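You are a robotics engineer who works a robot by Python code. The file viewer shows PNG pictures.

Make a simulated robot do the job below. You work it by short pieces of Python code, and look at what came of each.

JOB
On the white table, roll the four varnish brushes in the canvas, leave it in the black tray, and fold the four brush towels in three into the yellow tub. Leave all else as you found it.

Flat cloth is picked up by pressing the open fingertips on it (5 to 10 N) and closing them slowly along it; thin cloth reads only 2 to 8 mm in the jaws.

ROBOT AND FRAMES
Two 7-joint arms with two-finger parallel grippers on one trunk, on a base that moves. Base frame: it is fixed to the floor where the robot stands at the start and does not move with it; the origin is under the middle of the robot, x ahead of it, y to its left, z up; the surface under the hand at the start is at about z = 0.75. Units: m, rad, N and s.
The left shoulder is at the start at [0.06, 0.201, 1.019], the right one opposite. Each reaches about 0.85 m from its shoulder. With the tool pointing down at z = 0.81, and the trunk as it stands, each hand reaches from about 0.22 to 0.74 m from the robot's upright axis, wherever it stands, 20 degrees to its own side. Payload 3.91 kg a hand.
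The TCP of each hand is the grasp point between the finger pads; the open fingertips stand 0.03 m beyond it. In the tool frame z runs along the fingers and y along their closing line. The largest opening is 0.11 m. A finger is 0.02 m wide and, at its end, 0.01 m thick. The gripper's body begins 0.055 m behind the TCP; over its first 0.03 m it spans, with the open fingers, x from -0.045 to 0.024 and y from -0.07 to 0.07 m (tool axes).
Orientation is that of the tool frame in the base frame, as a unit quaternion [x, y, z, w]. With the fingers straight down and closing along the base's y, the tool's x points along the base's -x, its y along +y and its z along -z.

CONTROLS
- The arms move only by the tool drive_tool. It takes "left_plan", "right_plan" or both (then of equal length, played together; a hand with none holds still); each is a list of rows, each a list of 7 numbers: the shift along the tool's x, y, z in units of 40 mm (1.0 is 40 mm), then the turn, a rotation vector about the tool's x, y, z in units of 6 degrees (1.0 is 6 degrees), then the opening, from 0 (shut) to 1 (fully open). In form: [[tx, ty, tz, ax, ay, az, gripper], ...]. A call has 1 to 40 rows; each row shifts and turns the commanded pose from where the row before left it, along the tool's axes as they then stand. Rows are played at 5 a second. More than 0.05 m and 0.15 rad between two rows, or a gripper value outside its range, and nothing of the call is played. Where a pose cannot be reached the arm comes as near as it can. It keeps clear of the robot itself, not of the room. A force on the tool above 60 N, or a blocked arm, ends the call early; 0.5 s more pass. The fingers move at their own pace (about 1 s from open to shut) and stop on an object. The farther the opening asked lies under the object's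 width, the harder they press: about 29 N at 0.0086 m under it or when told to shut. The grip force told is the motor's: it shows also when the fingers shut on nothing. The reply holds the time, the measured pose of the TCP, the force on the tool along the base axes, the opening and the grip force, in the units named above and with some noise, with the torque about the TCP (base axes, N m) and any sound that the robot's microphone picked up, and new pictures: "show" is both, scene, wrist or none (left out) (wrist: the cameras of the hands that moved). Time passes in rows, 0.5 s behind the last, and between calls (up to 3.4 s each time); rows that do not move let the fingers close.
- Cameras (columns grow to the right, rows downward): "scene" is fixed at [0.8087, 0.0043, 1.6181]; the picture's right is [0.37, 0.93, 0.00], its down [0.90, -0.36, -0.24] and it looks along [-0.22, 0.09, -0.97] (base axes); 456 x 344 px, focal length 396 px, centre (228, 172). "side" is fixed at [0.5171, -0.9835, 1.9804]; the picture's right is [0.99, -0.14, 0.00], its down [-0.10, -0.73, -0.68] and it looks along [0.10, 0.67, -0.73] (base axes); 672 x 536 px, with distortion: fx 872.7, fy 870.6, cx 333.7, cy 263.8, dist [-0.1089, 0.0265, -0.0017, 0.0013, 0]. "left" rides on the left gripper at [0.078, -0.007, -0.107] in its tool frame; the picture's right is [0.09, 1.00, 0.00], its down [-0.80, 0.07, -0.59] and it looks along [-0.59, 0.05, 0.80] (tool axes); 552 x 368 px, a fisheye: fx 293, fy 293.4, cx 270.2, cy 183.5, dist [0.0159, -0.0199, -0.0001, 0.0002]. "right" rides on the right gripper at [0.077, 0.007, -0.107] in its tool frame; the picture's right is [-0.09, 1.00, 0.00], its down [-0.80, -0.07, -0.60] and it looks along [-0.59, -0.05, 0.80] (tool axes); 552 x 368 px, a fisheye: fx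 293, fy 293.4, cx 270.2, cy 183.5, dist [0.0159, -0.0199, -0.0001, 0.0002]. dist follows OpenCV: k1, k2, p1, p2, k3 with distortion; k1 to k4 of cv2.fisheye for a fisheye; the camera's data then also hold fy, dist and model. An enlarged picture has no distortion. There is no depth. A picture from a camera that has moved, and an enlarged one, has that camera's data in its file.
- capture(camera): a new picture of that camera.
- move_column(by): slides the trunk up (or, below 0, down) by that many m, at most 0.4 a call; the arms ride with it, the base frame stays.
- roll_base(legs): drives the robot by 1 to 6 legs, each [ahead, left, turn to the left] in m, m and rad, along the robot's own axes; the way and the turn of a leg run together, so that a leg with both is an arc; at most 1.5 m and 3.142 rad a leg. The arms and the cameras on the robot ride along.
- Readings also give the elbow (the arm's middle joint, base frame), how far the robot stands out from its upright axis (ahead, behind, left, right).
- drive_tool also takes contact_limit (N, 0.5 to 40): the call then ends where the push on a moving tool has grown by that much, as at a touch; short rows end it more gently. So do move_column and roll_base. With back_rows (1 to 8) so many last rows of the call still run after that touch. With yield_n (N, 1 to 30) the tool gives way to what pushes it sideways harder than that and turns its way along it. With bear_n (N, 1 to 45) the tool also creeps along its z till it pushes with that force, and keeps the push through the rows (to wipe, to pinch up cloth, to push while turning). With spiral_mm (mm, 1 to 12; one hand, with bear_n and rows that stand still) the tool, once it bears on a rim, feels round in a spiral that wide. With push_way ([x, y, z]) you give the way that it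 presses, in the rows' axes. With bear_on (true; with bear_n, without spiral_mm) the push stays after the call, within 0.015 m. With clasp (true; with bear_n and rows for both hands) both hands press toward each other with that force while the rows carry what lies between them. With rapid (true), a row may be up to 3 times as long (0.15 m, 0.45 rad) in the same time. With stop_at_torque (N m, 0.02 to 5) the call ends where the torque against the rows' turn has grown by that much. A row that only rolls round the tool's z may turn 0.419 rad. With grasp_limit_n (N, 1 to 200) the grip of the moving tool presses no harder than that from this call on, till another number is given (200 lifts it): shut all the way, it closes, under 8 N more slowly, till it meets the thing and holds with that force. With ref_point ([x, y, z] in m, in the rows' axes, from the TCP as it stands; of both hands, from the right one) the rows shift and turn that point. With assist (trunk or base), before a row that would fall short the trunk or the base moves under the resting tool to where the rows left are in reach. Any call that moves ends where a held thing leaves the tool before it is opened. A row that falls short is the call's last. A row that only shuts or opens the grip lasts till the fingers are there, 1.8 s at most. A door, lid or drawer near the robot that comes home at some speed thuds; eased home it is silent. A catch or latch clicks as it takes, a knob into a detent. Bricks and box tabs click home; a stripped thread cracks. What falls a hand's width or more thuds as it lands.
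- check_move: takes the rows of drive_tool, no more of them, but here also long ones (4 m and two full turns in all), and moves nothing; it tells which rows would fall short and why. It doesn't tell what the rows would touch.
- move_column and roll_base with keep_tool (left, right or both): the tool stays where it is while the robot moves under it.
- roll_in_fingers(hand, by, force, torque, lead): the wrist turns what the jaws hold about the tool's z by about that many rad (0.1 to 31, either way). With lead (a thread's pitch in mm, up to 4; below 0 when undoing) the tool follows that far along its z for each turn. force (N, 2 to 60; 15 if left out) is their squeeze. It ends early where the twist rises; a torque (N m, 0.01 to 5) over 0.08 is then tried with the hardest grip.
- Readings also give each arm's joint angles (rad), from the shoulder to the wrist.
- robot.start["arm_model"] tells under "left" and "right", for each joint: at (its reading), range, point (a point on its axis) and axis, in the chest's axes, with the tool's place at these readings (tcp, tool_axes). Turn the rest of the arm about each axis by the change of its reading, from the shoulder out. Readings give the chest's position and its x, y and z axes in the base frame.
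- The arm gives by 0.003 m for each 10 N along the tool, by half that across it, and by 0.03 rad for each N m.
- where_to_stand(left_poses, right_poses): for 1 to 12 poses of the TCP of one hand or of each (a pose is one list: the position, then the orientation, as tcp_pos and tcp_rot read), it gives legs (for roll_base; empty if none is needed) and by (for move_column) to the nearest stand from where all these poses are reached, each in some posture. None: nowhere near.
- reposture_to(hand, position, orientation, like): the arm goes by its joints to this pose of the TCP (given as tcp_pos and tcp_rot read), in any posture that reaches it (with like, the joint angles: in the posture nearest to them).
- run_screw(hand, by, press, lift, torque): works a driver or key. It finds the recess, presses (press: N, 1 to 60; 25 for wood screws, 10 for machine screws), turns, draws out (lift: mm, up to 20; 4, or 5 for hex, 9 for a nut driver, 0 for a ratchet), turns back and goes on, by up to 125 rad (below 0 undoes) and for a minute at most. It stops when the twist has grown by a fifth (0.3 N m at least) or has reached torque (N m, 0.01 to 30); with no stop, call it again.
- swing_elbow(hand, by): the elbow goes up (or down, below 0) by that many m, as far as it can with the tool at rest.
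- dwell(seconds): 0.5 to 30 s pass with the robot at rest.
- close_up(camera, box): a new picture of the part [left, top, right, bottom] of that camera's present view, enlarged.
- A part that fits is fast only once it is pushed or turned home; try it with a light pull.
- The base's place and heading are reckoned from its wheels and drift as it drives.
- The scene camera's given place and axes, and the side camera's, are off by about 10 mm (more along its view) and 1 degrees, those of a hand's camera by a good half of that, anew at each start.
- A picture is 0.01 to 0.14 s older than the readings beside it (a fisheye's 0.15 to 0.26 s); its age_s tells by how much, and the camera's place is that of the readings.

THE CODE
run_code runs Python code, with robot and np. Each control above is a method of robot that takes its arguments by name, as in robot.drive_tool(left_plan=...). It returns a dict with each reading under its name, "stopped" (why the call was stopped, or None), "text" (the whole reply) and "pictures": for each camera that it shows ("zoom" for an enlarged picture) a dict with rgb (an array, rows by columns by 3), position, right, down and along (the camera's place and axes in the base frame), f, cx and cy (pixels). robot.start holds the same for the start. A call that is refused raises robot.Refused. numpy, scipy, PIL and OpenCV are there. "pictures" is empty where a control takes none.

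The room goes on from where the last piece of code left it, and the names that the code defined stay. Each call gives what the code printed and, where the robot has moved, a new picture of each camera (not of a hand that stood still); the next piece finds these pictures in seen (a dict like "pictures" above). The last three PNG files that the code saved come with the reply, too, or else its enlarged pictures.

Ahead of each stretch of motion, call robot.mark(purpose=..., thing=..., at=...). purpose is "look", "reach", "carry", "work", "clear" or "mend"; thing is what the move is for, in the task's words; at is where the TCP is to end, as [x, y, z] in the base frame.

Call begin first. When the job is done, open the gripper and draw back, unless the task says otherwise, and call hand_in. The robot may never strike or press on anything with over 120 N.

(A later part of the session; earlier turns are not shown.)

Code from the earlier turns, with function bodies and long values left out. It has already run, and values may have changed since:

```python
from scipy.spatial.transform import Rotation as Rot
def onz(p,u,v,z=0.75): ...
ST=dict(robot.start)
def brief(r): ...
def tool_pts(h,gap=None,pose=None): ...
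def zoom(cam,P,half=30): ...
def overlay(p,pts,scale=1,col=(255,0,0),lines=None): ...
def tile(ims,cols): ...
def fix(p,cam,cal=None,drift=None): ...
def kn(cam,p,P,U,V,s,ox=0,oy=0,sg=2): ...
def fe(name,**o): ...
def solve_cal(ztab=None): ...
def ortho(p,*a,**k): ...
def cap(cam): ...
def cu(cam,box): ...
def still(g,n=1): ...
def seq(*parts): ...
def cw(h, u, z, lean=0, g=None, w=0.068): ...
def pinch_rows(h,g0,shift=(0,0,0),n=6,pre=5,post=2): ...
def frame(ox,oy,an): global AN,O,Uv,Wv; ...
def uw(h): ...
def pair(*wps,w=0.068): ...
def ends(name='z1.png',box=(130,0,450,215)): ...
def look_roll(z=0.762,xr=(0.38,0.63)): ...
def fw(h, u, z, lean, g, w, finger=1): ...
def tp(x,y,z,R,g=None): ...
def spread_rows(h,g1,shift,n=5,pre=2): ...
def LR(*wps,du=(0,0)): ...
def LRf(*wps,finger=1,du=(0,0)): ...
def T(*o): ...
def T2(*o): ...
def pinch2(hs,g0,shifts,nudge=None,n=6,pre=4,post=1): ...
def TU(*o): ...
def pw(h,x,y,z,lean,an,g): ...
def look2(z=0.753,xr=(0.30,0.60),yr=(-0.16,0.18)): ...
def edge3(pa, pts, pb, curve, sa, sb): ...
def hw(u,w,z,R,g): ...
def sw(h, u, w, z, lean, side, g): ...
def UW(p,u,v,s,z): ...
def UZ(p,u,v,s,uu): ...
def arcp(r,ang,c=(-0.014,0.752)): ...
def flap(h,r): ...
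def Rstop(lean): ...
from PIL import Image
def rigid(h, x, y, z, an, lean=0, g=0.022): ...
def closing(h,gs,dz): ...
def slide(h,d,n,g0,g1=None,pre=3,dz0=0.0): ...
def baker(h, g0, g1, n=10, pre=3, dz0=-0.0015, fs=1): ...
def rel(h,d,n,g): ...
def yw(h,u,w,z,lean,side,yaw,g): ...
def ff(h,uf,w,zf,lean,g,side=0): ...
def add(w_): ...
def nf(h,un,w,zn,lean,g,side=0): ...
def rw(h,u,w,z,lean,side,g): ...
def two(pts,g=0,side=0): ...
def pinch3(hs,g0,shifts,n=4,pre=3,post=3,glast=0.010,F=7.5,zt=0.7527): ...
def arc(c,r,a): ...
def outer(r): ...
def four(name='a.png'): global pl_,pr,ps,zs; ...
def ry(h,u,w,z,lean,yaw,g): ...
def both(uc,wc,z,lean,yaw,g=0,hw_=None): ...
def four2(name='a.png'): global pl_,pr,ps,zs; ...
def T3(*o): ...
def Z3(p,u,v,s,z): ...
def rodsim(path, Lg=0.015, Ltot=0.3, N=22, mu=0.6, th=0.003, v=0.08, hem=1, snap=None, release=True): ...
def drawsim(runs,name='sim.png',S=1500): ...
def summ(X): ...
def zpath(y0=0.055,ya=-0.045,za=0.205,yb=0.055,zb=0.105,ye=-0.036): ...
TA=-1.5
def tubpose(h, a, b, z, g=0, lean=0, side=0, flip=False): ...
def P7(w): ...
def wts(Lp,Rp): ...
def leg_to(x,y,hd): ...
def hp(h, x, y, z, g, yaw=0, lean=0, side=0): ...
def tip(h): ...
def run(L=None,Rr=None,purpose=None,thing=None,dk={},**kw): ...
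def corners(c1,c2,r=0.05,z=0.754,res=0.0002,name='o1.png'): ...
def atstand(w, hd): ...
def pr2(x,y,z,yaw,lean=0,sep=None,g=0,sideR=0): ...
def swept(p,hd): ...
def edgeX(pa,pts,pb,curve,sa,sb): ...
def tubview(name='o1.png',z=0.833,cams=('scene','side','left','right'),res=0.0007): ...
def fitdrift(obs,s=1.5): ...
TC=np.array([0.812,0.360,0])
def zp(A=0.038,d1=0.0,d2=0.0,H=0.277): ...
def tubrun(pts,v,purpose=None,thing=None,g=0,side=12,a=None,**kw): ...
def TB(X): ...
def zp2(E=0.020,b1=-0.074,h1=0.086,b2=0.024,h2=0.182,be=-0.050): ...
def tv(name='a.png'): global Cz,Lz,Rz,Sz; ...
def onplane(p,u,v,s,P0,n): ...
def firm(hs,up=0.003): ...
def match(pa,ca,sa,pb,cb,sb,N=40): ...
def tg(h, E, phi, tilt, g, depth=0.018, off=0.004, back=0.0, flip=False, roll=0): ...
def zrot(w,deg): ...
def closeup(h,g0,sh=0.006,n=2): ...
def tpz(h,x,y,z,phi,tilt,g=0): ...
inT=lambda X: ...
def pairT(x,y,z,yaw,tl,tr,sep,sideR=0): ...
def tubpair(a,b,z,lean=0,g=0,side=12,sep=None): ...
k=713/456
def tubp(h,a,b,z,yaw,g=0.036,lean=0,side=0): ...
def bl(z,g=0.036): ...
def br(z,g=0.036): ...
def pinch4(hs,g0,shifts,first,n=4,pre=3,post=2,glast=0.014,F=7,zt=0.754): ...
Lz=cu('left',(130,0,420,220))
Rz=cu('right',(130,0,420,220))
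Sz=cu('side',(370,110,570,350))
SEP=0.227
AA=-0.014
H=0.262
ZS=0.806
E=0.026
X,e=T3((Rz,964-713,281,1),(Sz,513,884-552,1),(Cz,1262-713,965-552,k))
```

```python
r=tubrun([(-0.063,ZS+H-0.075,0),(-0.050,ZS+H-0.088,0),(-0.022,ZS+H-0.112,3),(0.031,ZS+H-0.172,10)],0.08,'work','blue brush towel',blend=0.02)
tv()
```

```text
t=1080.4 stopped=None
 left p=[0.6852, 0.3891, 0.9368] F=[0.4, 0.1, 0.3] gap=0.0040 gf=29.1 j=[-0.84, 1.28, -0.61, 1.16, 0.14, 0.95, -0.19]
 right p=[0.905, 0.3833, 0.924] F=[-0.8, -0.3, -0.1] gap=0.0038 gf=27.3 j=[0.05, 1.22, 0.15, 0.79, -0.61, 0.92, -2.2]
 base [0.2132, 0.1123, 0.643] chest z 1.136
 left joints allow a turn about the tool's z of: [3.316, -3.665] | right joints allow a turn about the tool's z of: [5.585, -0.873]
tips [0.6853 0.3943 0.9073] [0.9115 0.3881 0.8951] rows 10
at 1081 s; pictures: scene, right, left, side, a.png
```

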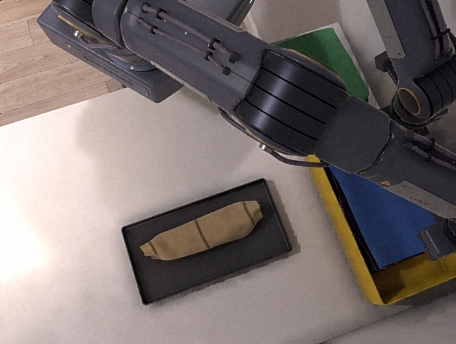

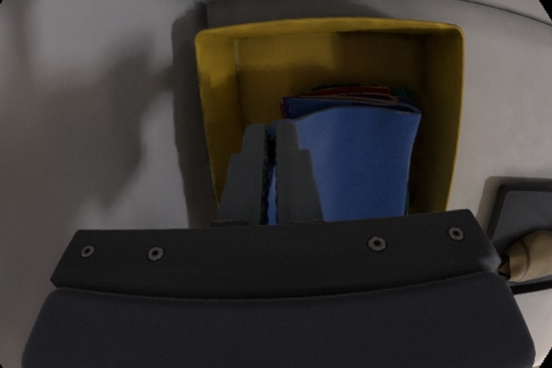

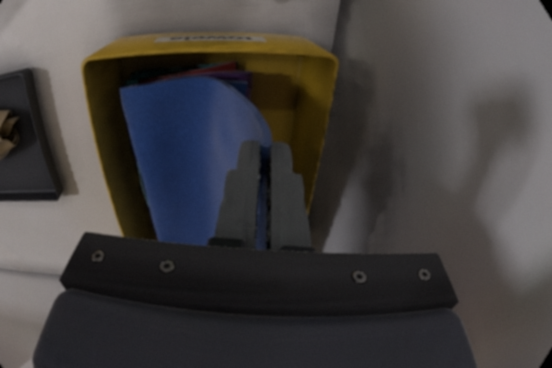

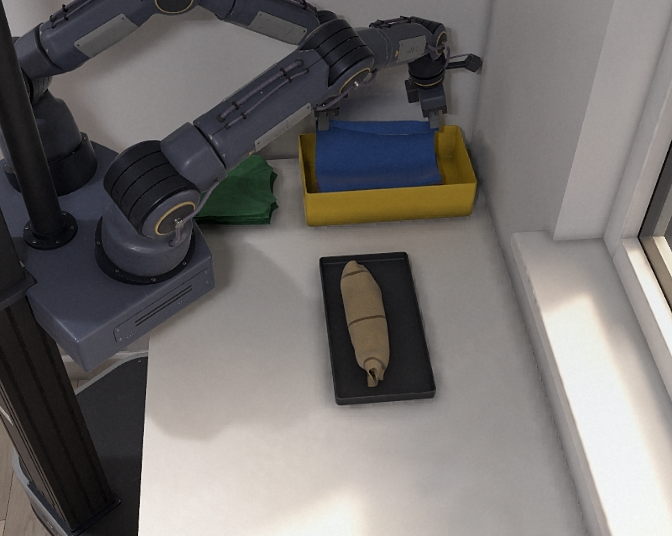

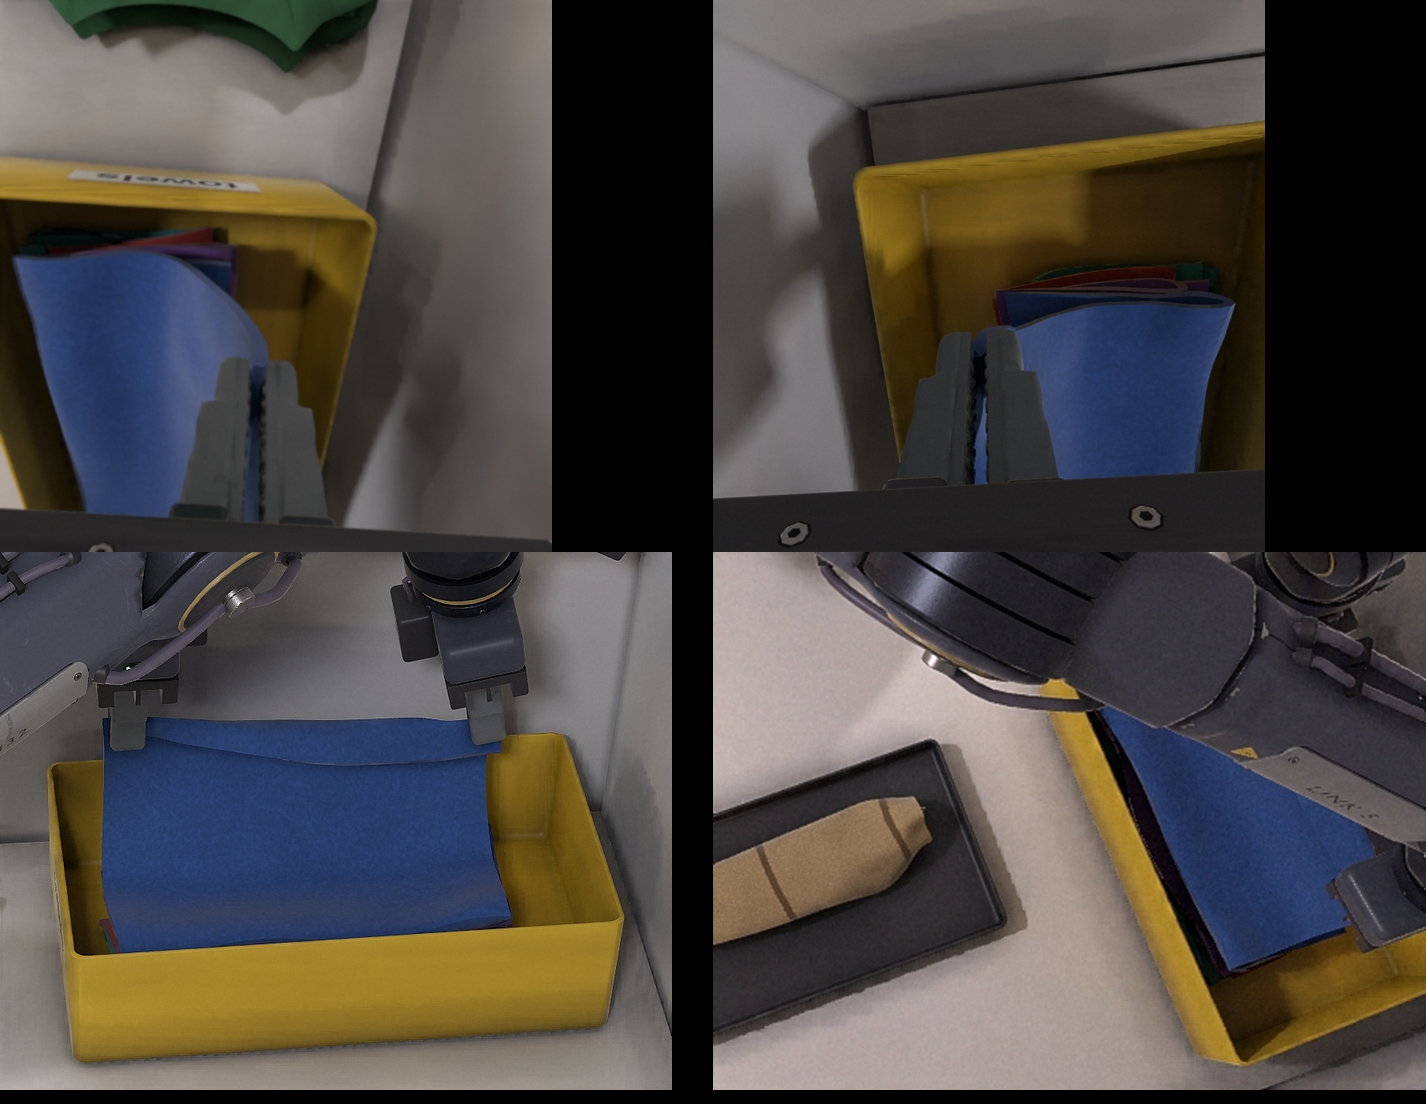

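```python
X,e=T3((Rz,1234-713,302,1),(Sz,511,918-552,1),(Cz,1226-713,966-552,k));print('fold1 far',TB(X),e)
for z in(0.805,0.815,0.825):print('fold1 near',TB(onz(Lz,14,257,z)))
X,e=T3((Lz,231,264,1),(Sz,106,853-552,1));print('free near',TB(X),e)
for z in(0.81,):print('free far',TB(onz(Rz,1002-713,292,z)))
# far side edge: points of the right camera's outline on the plane a=0.108
def onA(q,u,v,a):
    c=np.array(q['position']);P=onz(q,u,v,0.8);d=P-c;n=Rot.from_euler('z',TA,degrees=True).apply([1,0,0])
    t=(a-(c-TC)@n)/(d@n);return TB(c+t*d)
P=[onA(Rz,u-713,v,0.108) for u,v in((1233,303),(1210,307),(1170,305),(1130,304),(1100,305),(1070,311),(1045,319),(1020,329))]
print(np.array(P))
P=[onA(Lz,u,v,-0.139) for u,v in((14,257),(50,260),(90,256),(130,252),(160,254),(190,270),(225,297),(250,325),(265,355))]
print(np.array(P))
Sz2=cu('side',(300,110,460,200));Image.fromarray(Sz2['rgb']).resize((1344,1076),Image.LANCZOS).save('a.png')
```

```text
fold1 far [ 0.1008 -0.0693  0.822 ] [1.9, 4.7, 3.2]
fold1 near [-0.1392 -0.0744  0.805 ]
fold1 near [-0.1423 -0.0711  0.815 ]
fold1 near [-0.1453 -0.0678  0.825 ]
free near [-0.1393  0.032   0.8102] [2.2, 1.7]
free far [0.1102 0.0361 0.81  ]
[[ 0.108  -0.0574  0.8585]
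 [ 0.108  -0.0481  0.864 ]
 [ 0.108  -0.0359  0.8563]
 [ 0.108  -0.022   0.8499]
 [ 0.108  -0.0103  0.8488]
 [ 0.108   0.0018  0.8587]
 [ 0.108   0.011   0.8721]
 [ 0.108   0.0188  0.8873]]
[[-0.139  -0.0746  0.8043]
 [-0.139  -0.0575  0.8074]
 [-0.139  -0.04    0.7989]
 [-0.139  -0.0208  0.7896]
 [-0.139  -0.0049  0.7915]
 [-0.139   0.0102  0.8172]
 [-0.139   0.0243  0.8532]
 [-0.139   0.0312  0.8826]
 [-0.139   0.0329  0.9075]]
at 1081 s; pictures: a.png
```

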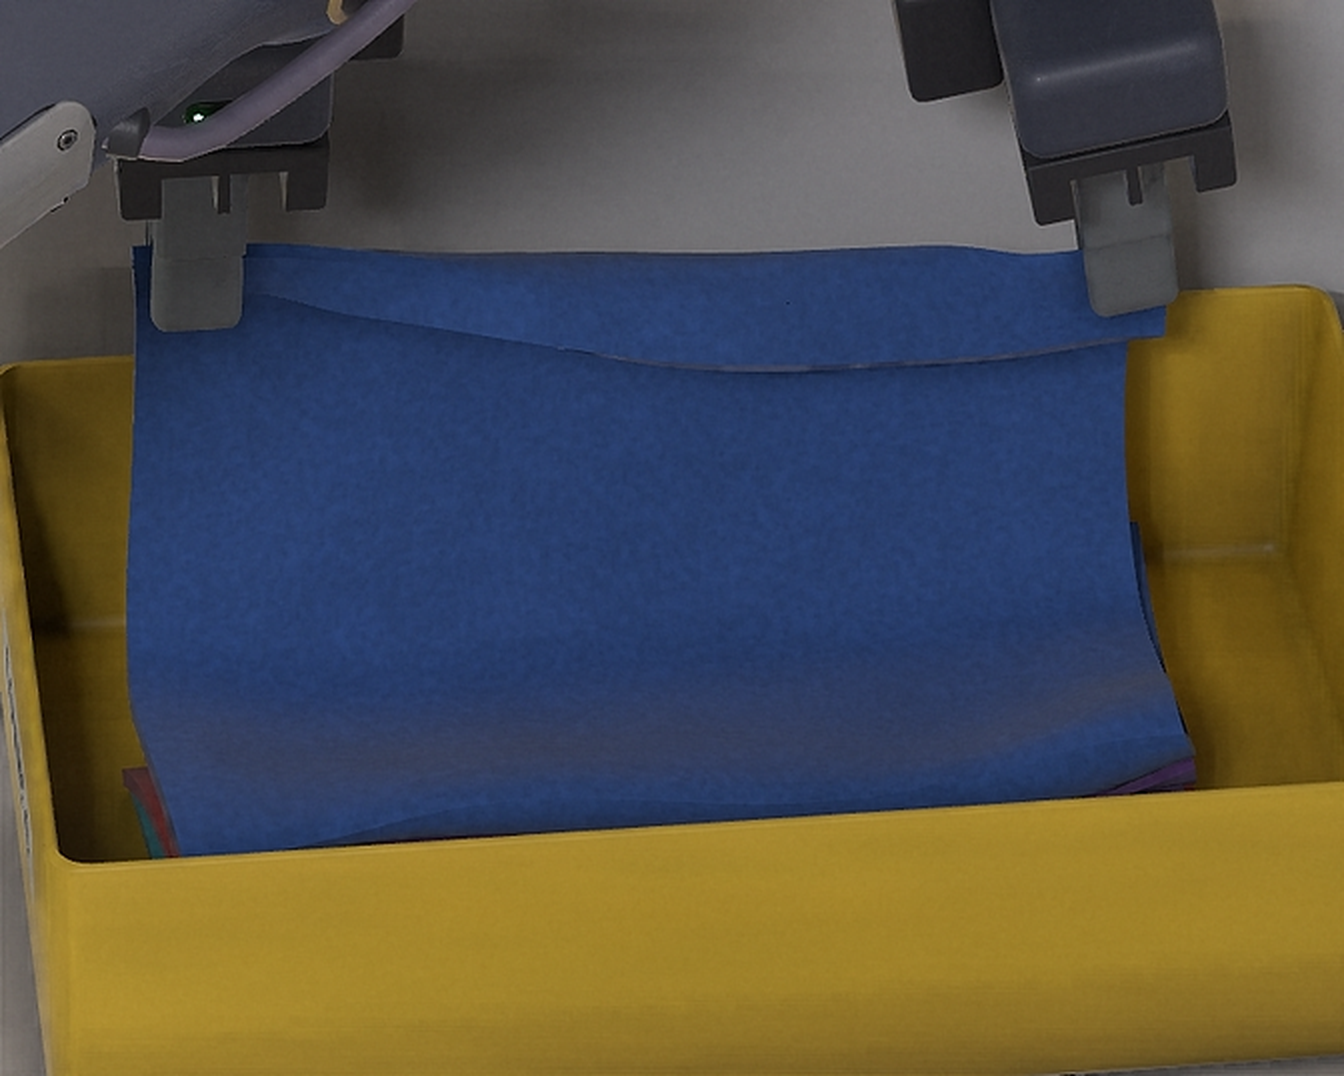

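```python
s=SEP/2
ptsR=[(0.036,0.880,11),(0.029,0.869,10),(0.008,0.860,8),(-0.015,0.854,5)]
ptsL=[(0.036,0.891,11),(0.029,0.878,10),(0.004,0.864,8),(-0.024,0.854,5)]
L=[tubpose('left',AA-s,b,z,0,l,0) for b,z,l in ptsL]
Rr=[tubpose('right',AA+s,b,z,0,l,12) for b,z,l in ptsR]
r=run(L,Rr,'work','blue brush towel',v=0.06,blend=0.012)
tv()
```

```text
t=1083.0 stopped=None
 left p=[0.6849, 0.3372, 0.8834] F=[0.5, 0.5, 0.2] gap=0.0040 gf=29.5 j=[-0.84, 1.37, -0.52, 1.17, 0.19, 0.87, -0.15]
 right p=[0.9056, 0.3397, 0.8837] F=[-0.4, -0.2, 0.0] gap=0.0038 gf=27.0 j=[0.1, 1.22, 0.11, 0.89, -0.64, 0.87, -2.2]
 base [0.2132, 0.1123, 0.643] chest z 1.136
 left joints allow a turn about the tool's z of: [3.491, -3.491] | right joints allow a turn about the tool's z of: [5.585, -0.873]
tips [0.6851 0.3398 0.8535] [0.9118 0.3423 0.8545] rows 9
at 1083 s; pictures: scene, right, left, side, a.png
```

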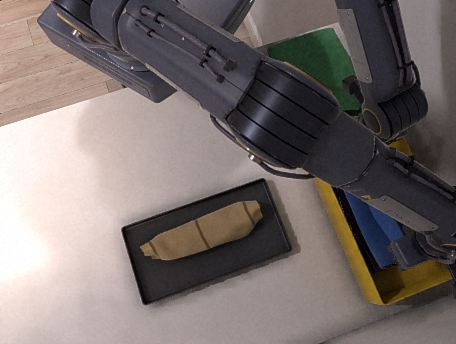

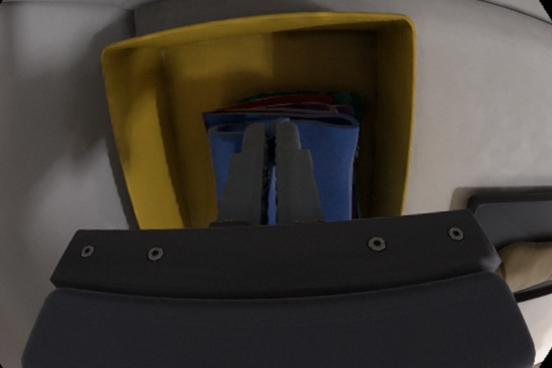

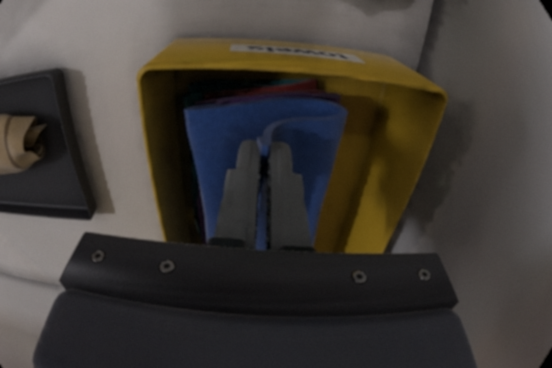

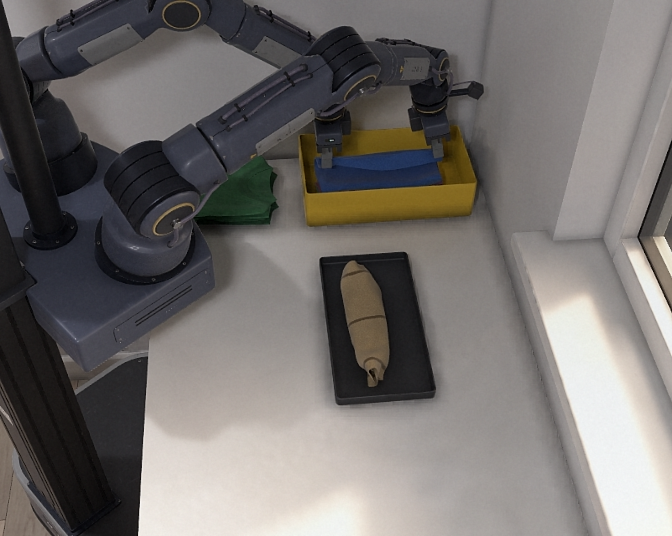

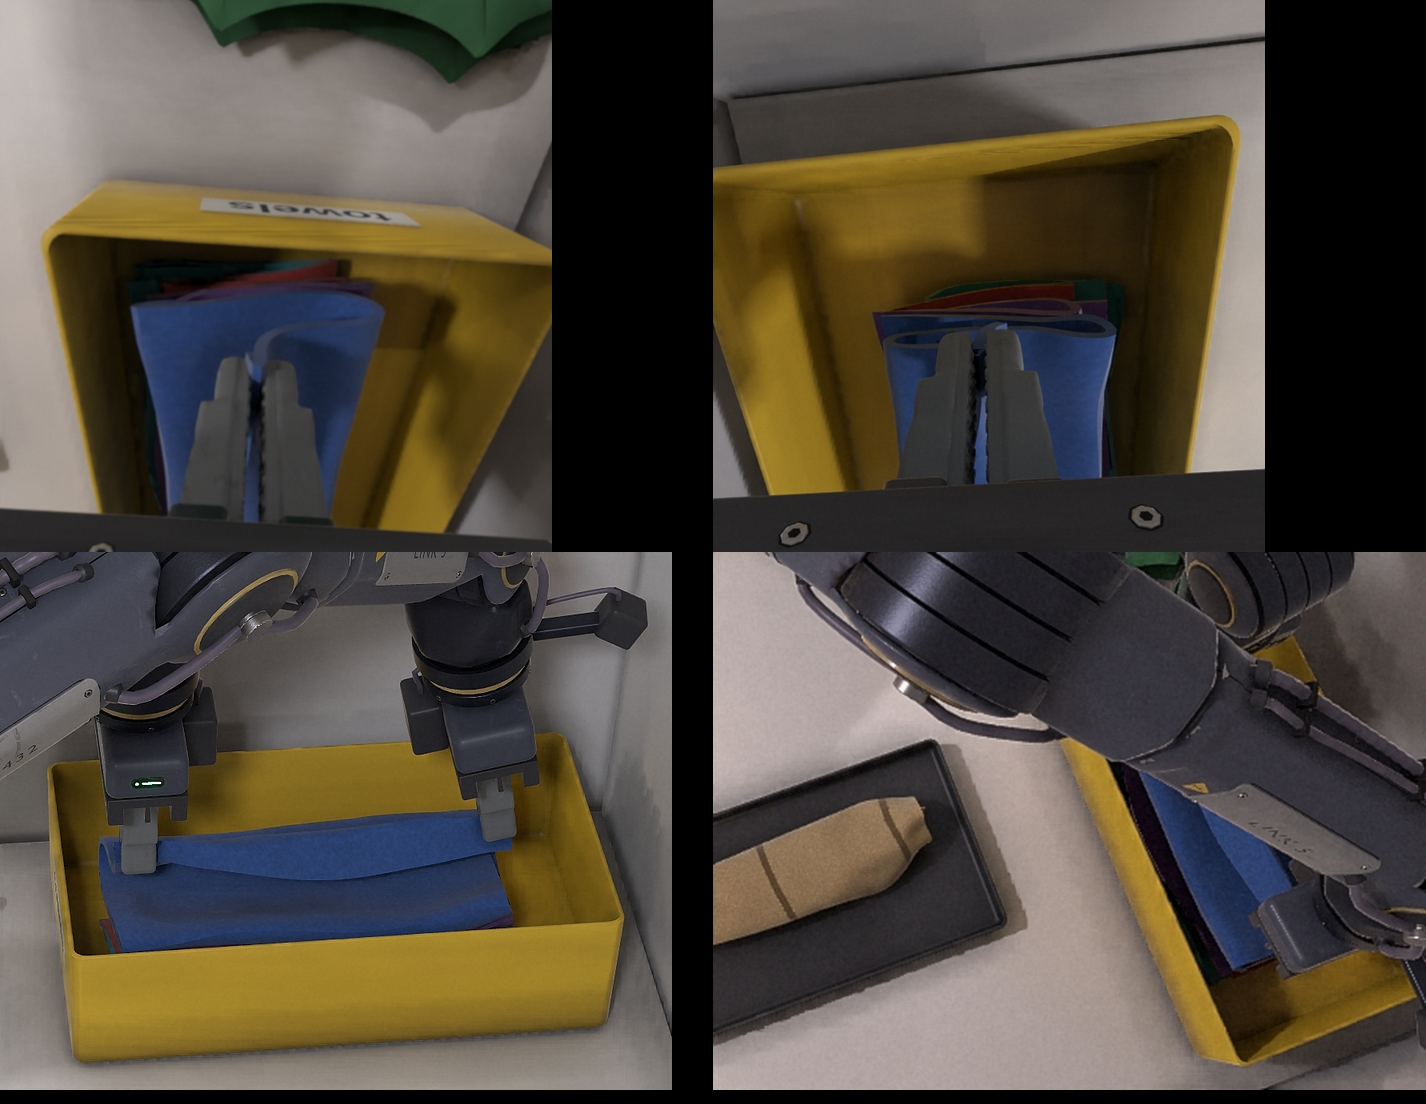

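```python
print(TB(tip('left')),TB(tip('right')),ST['left_finger_gap'],ST['right_finger_gap'])
L=[tubpose('left',AA-s,-0.039,0.847,0.042,3,0)]
Rr=[tubpose('right',AA+s,-0.032,0.848,0.044,3,12)]
r=run(L,Rr,'clear','blue brush towel',v=0.03,gv=0.06,hold=2)
tv()
```

```text
[-0.1263 -0.0235  0.8535] [ 0.1002 -0.0151  0.8545] 0.004 0.0038
t=1084.5 stopped=None
 left p=[0.6835, 0.3222, 0.8776] F=[0.3, 0.2, 0.1] gap=0.0416 gf=0.0 j=[-0.84, 1.38, -0.49, 1.17, 0.21, 0.87, -0.14]
 right p=[0.9041, 0.3239, 0.8773] F=[0.0, -0.2, 0.1] gap=0.0436 gf=0.0 j=[0.1, 1.21, 0.08, 0.92, -0.66, 0.87, -2.19]
 base [0.2132, 0.1123, 0.643] chest z 1.136
 left joints allow a turn about the tool's z of: [3.491, -3.491] | right joints allow a turn about the tool's z of: [5.411, -0.873]
tips [0.6836 0.3239 0.8476] [0.9104 0.3251 0.848 ] rows 7
at 1085 s; pictures: scene, right, left, side, a.png
```

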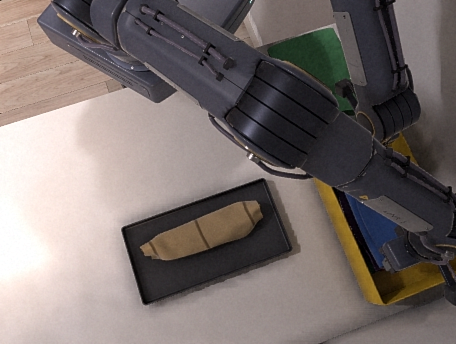

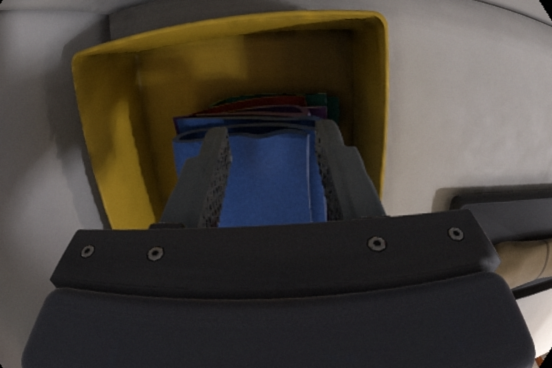

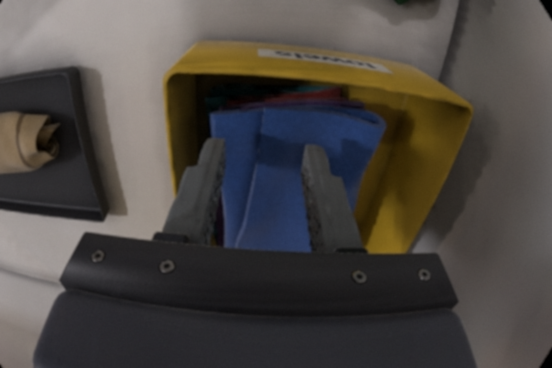

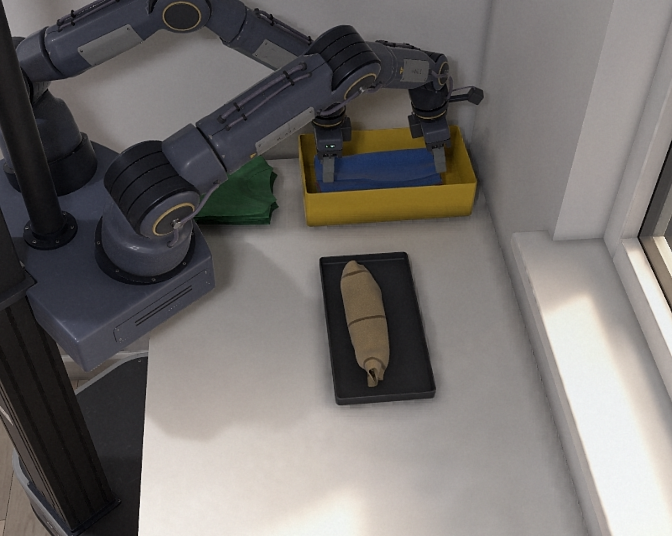

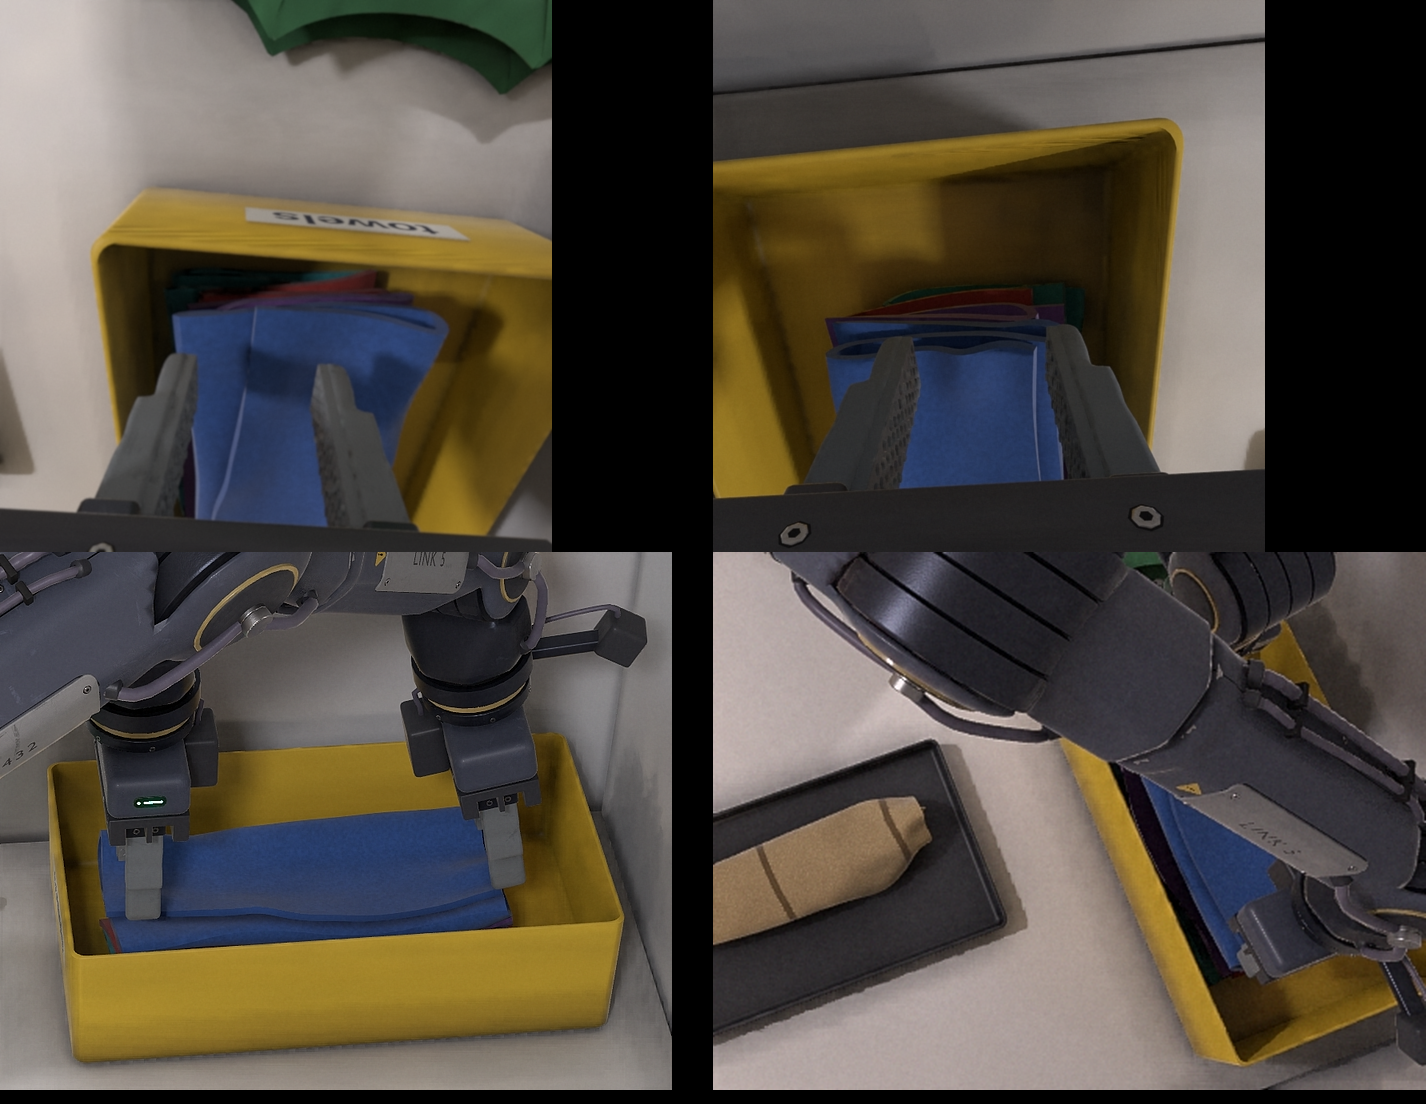

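```python
X,e=T3((Lz,447,325,1),(Sz,99,833-552,1));print('fold2 near',TB(X),e)
X,e=T3((Lz,253,309,1),(Sz,108,921-552,1));print('top edge near',TB(X),e)
X,e=T3((Rz,1037-713,345,1),(Sz,503,899-552,1));print('top edge far',TB(X),e)
for z in(0.82,0.83,0.84):
    print(z,'fold2 near',TB(onz(Lz,447,325,z)),'fold2 far',TB(onz(Rz,826-713,354,z)),'top far',TB(onz(Rz,1037-713,345,z)),'top near',TB(onz(Lz,253,309,z)),'fold1 near',TB(onz(Lz,173,316,z)))
# height of the ridge along the second fold, from the side camera's outline on planes b=const
def onB(q,u,v,b):
    c=np.array(q['position']);P=onz(q,u,v,0.8);d=P-c;n=Rot.from_euler('z',TA,degrees=True).apply([0,1,0])
    t=(b-(c-TC)@n)/(d@n);return TB(c+t*d)
for u,v in((101,831),(200,834),(260,824),(350,818),(440,808)):print([onB(Sz,u,v-552,b) for b in(0.02,0.03)])
Lb=cu('left',(190,60,410,170));Rb=cu('right',(160,70,370,170))
tile([Image.fromarray(np.clip(q['rgb']*1.5,0,255).astype('uint8')) for q in(Lb,Rb)],2).save('a.png')
```

```text
fold2 near [-0.1424  0.0393  0.821 ] [1.3, 0.8]
top edge near [-0.1436 -0.041   0.8177] [1.0, 0.6]
top edge far [ 0.0999 -0.0521  0.8235] [5.7, 3.5]
0.82 fold2 near [-0.1424  0.0395  0.82  ] fold2 far [0.0986 0.0369 0.82  ] top far [ 0.0969 -0.0514  0.82  ] top near [-0.1442 -0.041   0.82  ] fold1 near [-0.1393 -0.0722  0.82  ]
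0.83 fold2 near [-0.1466  0.034   0.83  ] fold2 far [0.1012 0.0322 0.83  ] top far [ 0.0996 -0.0509  0.83  ] top near [-0.1483 -0.0416  0.83  ] fold1 near [-0.1437 -0.0709  0.83  ]
0.84 fold2 near [-0.1508  0.0284  0.84  ] fold2 far [0.1037 0.0276 0.84  ] top far [ 0.1022 -0.0505  0.84  ] top near [-0.1524 -0.0423  0.84  ] fold1 near [-0.1481 -0.0696  0.84  ]
[array([-0.1422,  0.02  ,  0.839 ]), array([-0.1414,  0.03  ,  0.8307])]
[array([-0.0794,  0.02  ,  0.831 ]), array([-0.0781,  0.03  ,  0.8227])]
[array([-0.0412,  0.02  ,  0.8358]), array([-0.0397,  0.03  ,  0.8275])]
[array([0.0164, 0.02  , 0.8356]), array([0.0183, 0.03  , 0.8273])]
[array([0.074 , 0.02  , 0.8387]), array([0.0764, 0.03  , 0.8304])]
at 1085 s; pictures: a.png
```

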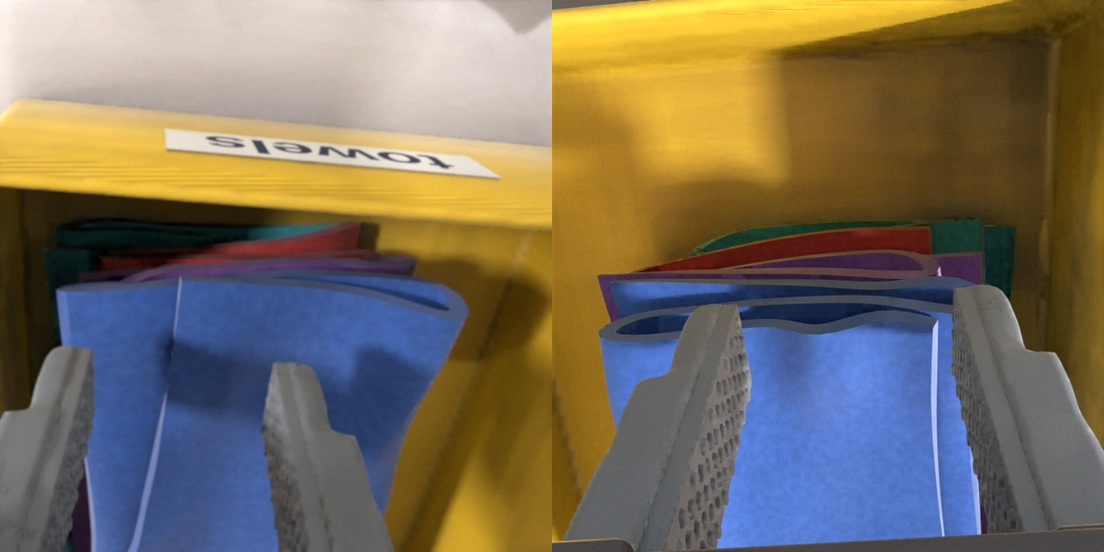

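```python
L=[tubp('left',AA-s,-0.039,0.90,0,g=0.05,lean=3),tubp('left',-0.26,-0.09,0.99,-15,g=0.08)]
Rr=[tubp('right',AA+s-0.005,-0.034,0.90,180,g=0.05,lean=3,side=12),tubp('right',-0.13,-0.27,0.99,150,g=0.08,side=3)]
r=run(L,Rr,'clear','blue brush towel',v=0.2,blend=0.04)
A=cu('scene',(290,105,456,315));B=cu('side',(285,110,490,240));C=cu('side',(305,240,450,415));D=cu('scene',(110,165,310,315))
tile([Image.fromarray(A['rgb']).resize((713,538),Image.LANCZOS),Image.fromarray(B['rgb']),Image.fromarray(C['rgb']),Image.fromarray(D['rgb']).resize((713,538),Image.LANCZOS)],2).save('a.png')
```

```text
t=1087.4 stopped=None
 left p=[0.5495, 0.278, 1.0195] F=[0.5, 0.0, 0.3] gap=0.0788 gf=0.0 j=[-1.08, 0.83, -0.48, 1.74, 0.11, 0.87, -0.31]
 right p=[0.6731, 0.0938, 1.0206] F=[-0.1, 0.2, 0.0] gap=0.0810 gf=0.0 j=[0.13, 0.21, -0.03, 2.14, -0.55, 0.77, -1.71]
 base [0.2132, 0.1123, 0.643] chest z 1.137
 left joints allow a turn about the tool's z of: [3.491, -4.014] | right joints allow a turn about the tool's z of: [5.934, -1.396]
tips [0.5495 0.2779 0.9895] [0.6746 0.0937 0.9906] rows 11
at 1087 s; pictures: scene, right, left, side, a.png
```

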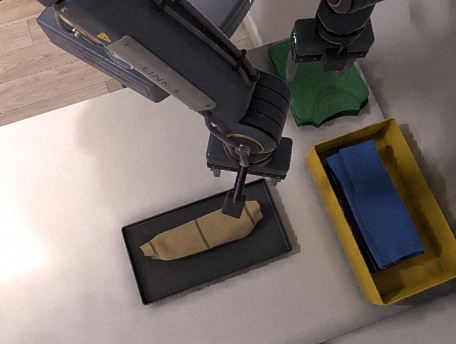

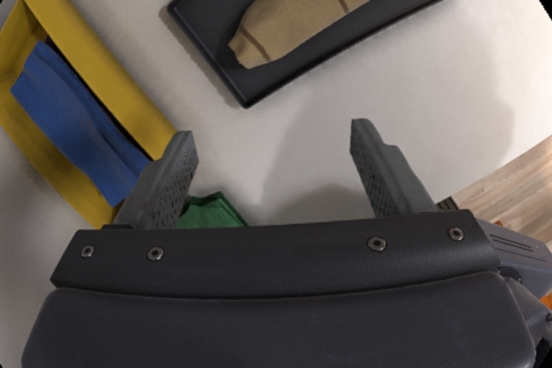

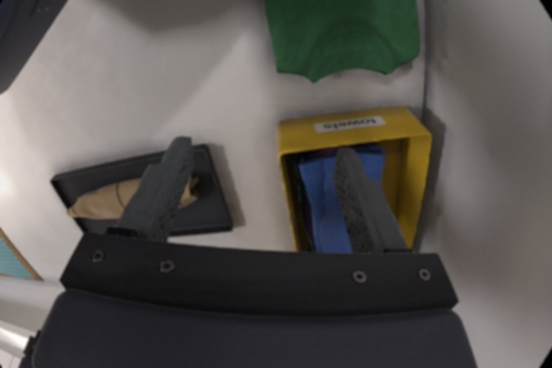

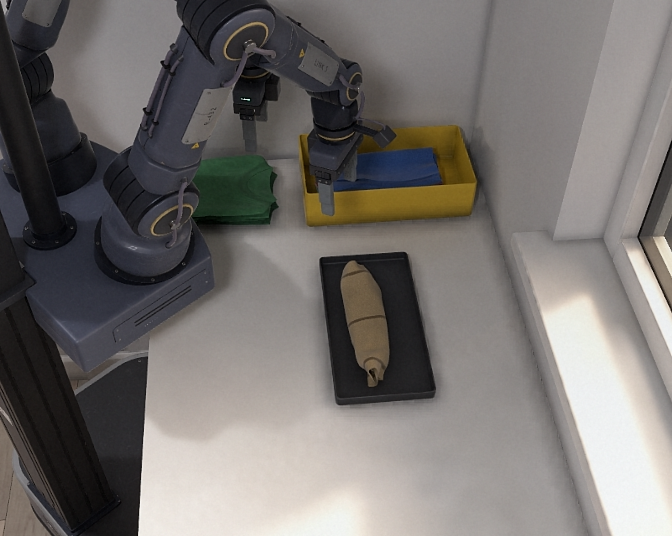

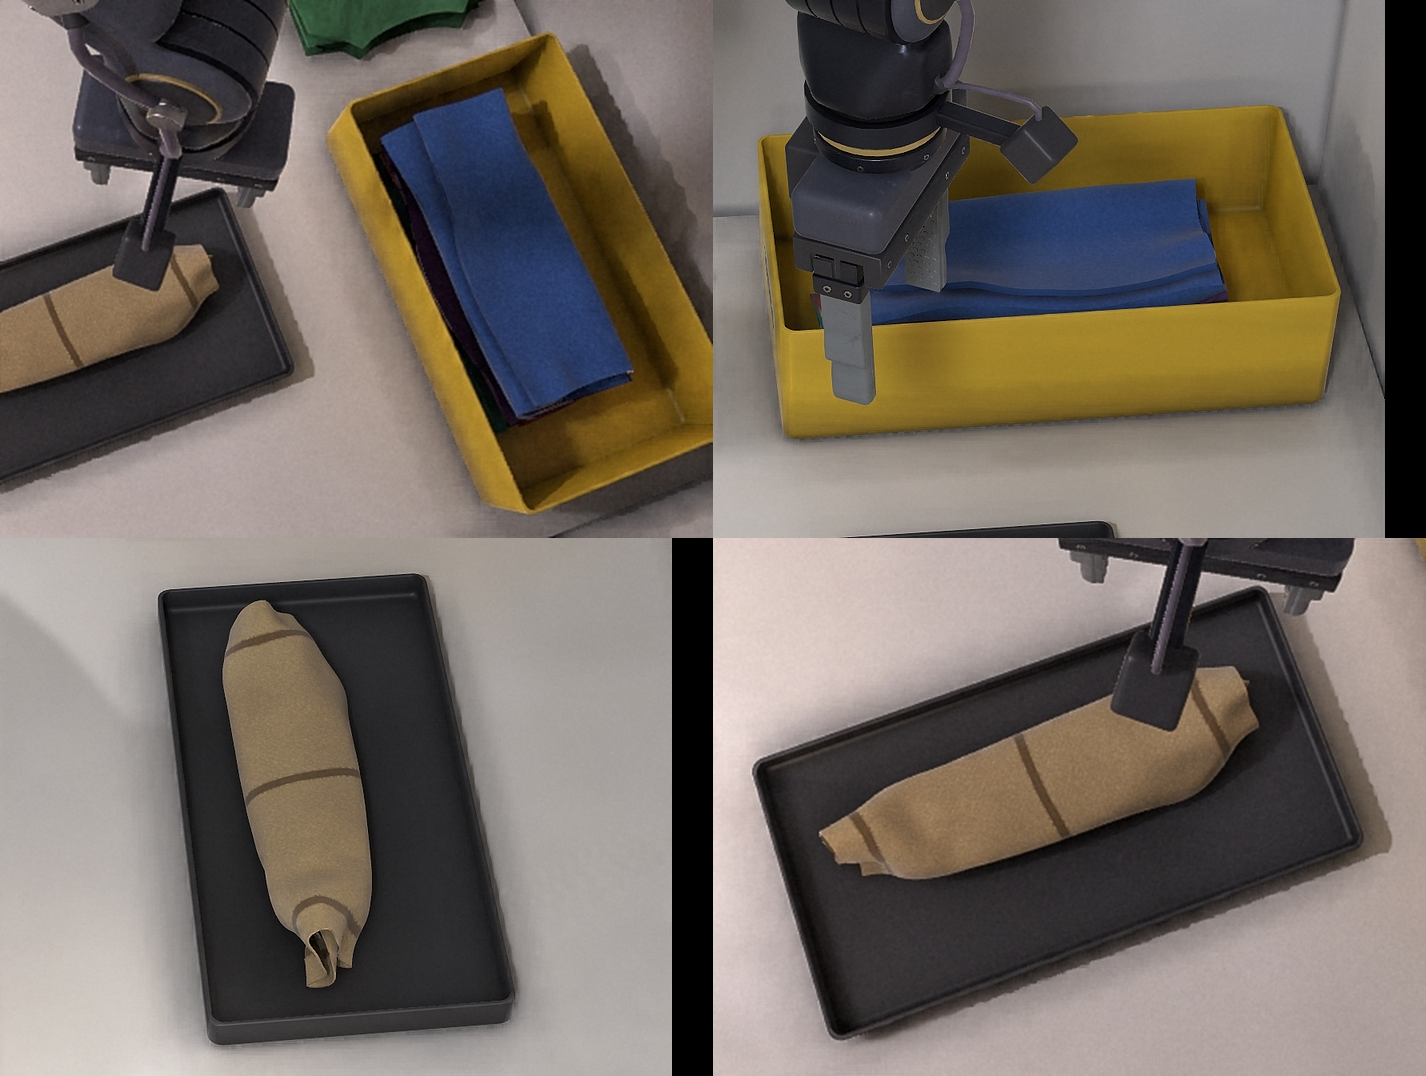

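```python
P0=robot.start['pictures'];print(P0.keys())
a0=P0['scene']['rgb'];a1=robot.capture(camera='scene')['pictures']['scene']['rgb']
ims=[Image.fromarray(a0).resize((684,516),Image.LANCZOS),Image.fromarray(a1).resize((684,516),Image.LANCZOS)]
if 'side' in P0:
    ims+=[Image.fromarray(P0['side']['rgb']),Image.fromarray(robot.capture(camera='side')['pictures']['side']['rgb'])]
tile(ims,2).save('a.png')
Image.fromarray(((a0.astype(float)+a1)/2).astype('uint8')).resize((1140,860),Image.LANCZOS).save('o1.png')
```

```text
dict_keys(['scene', 'right', 'left', 'side'])
at 1087 s; pictures: a.png, o1.png
```

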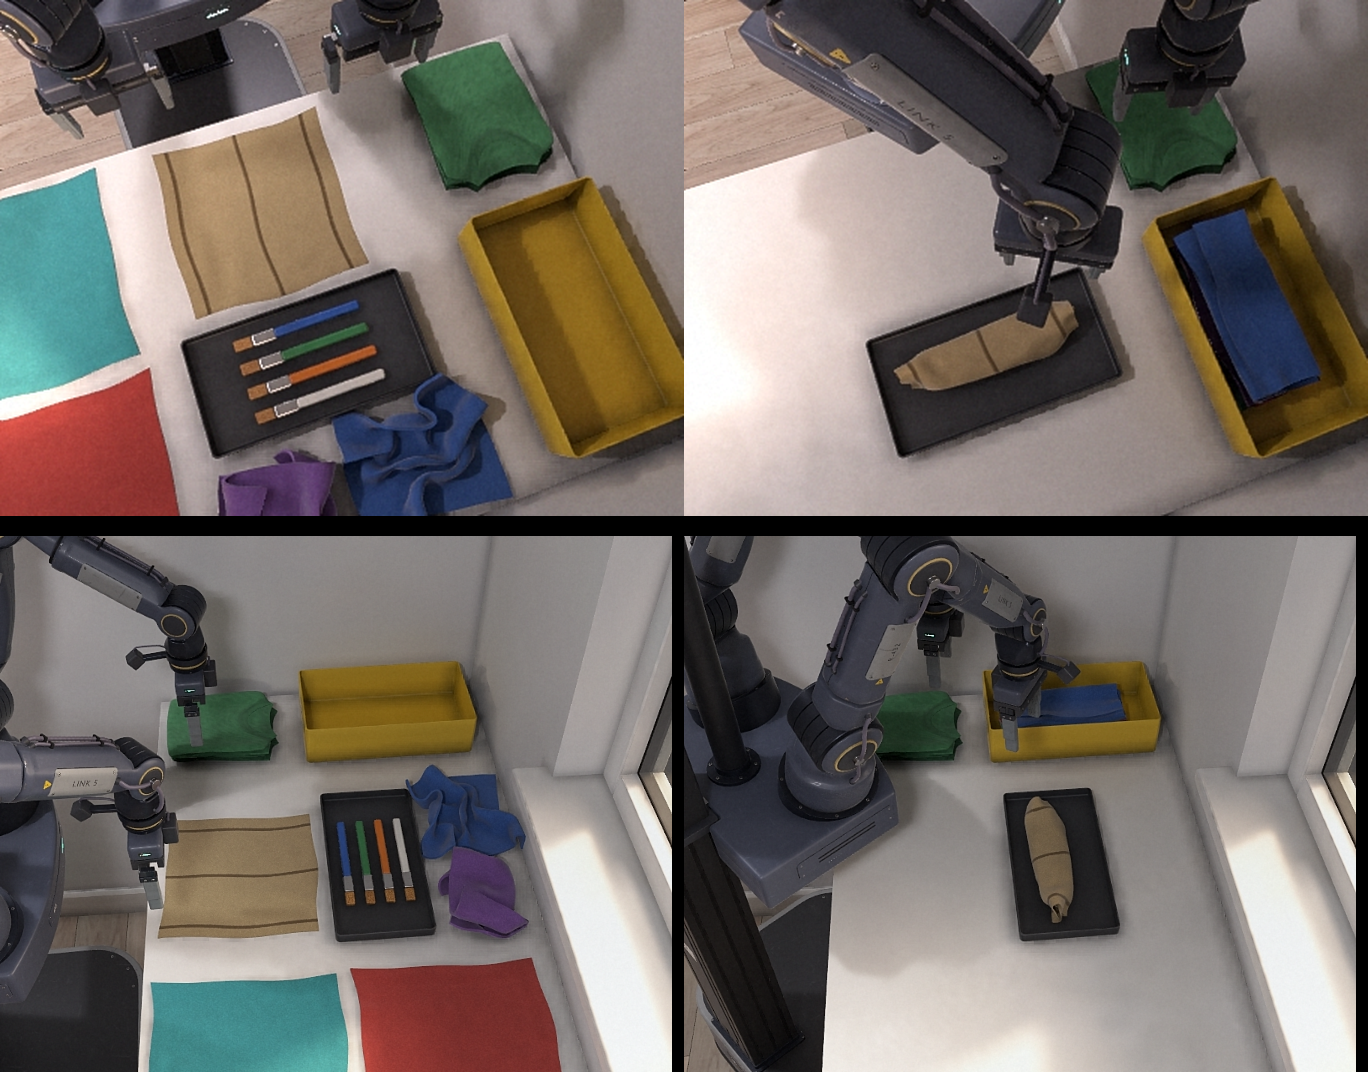

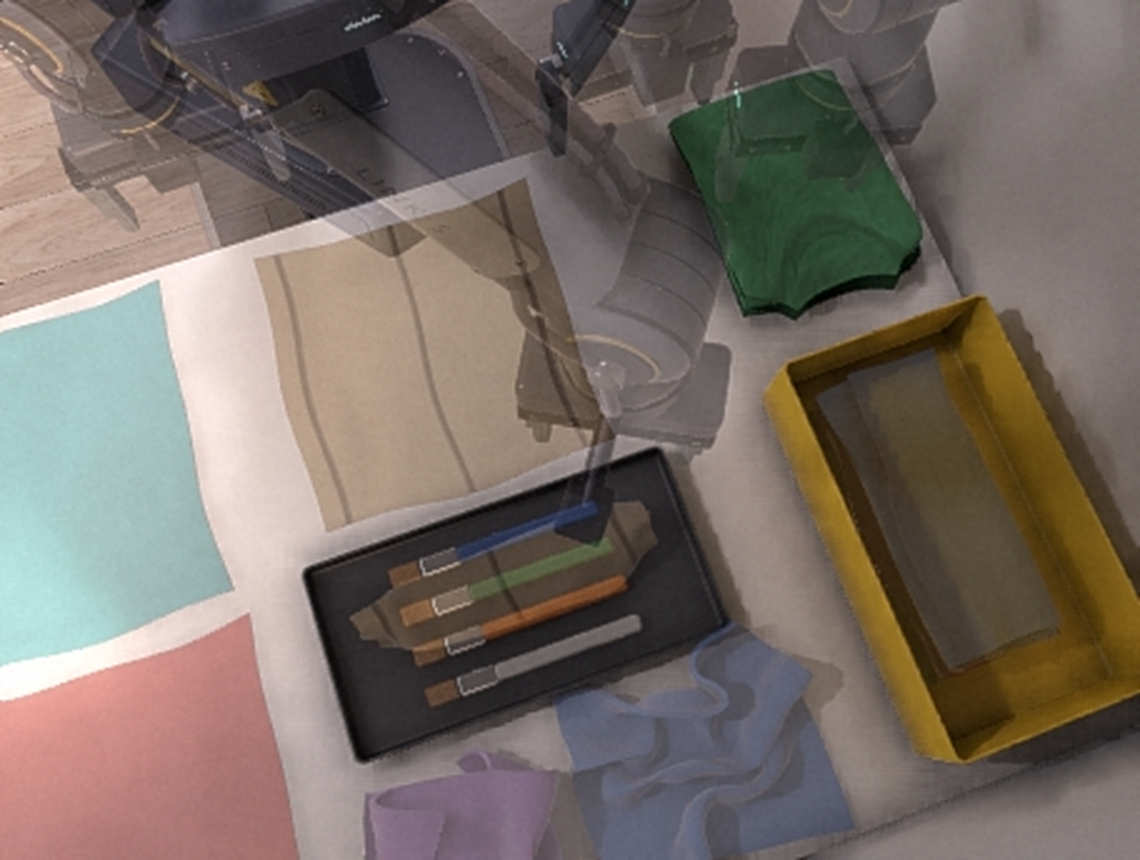

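Request:
hand_in()

```text
Handed in.
```

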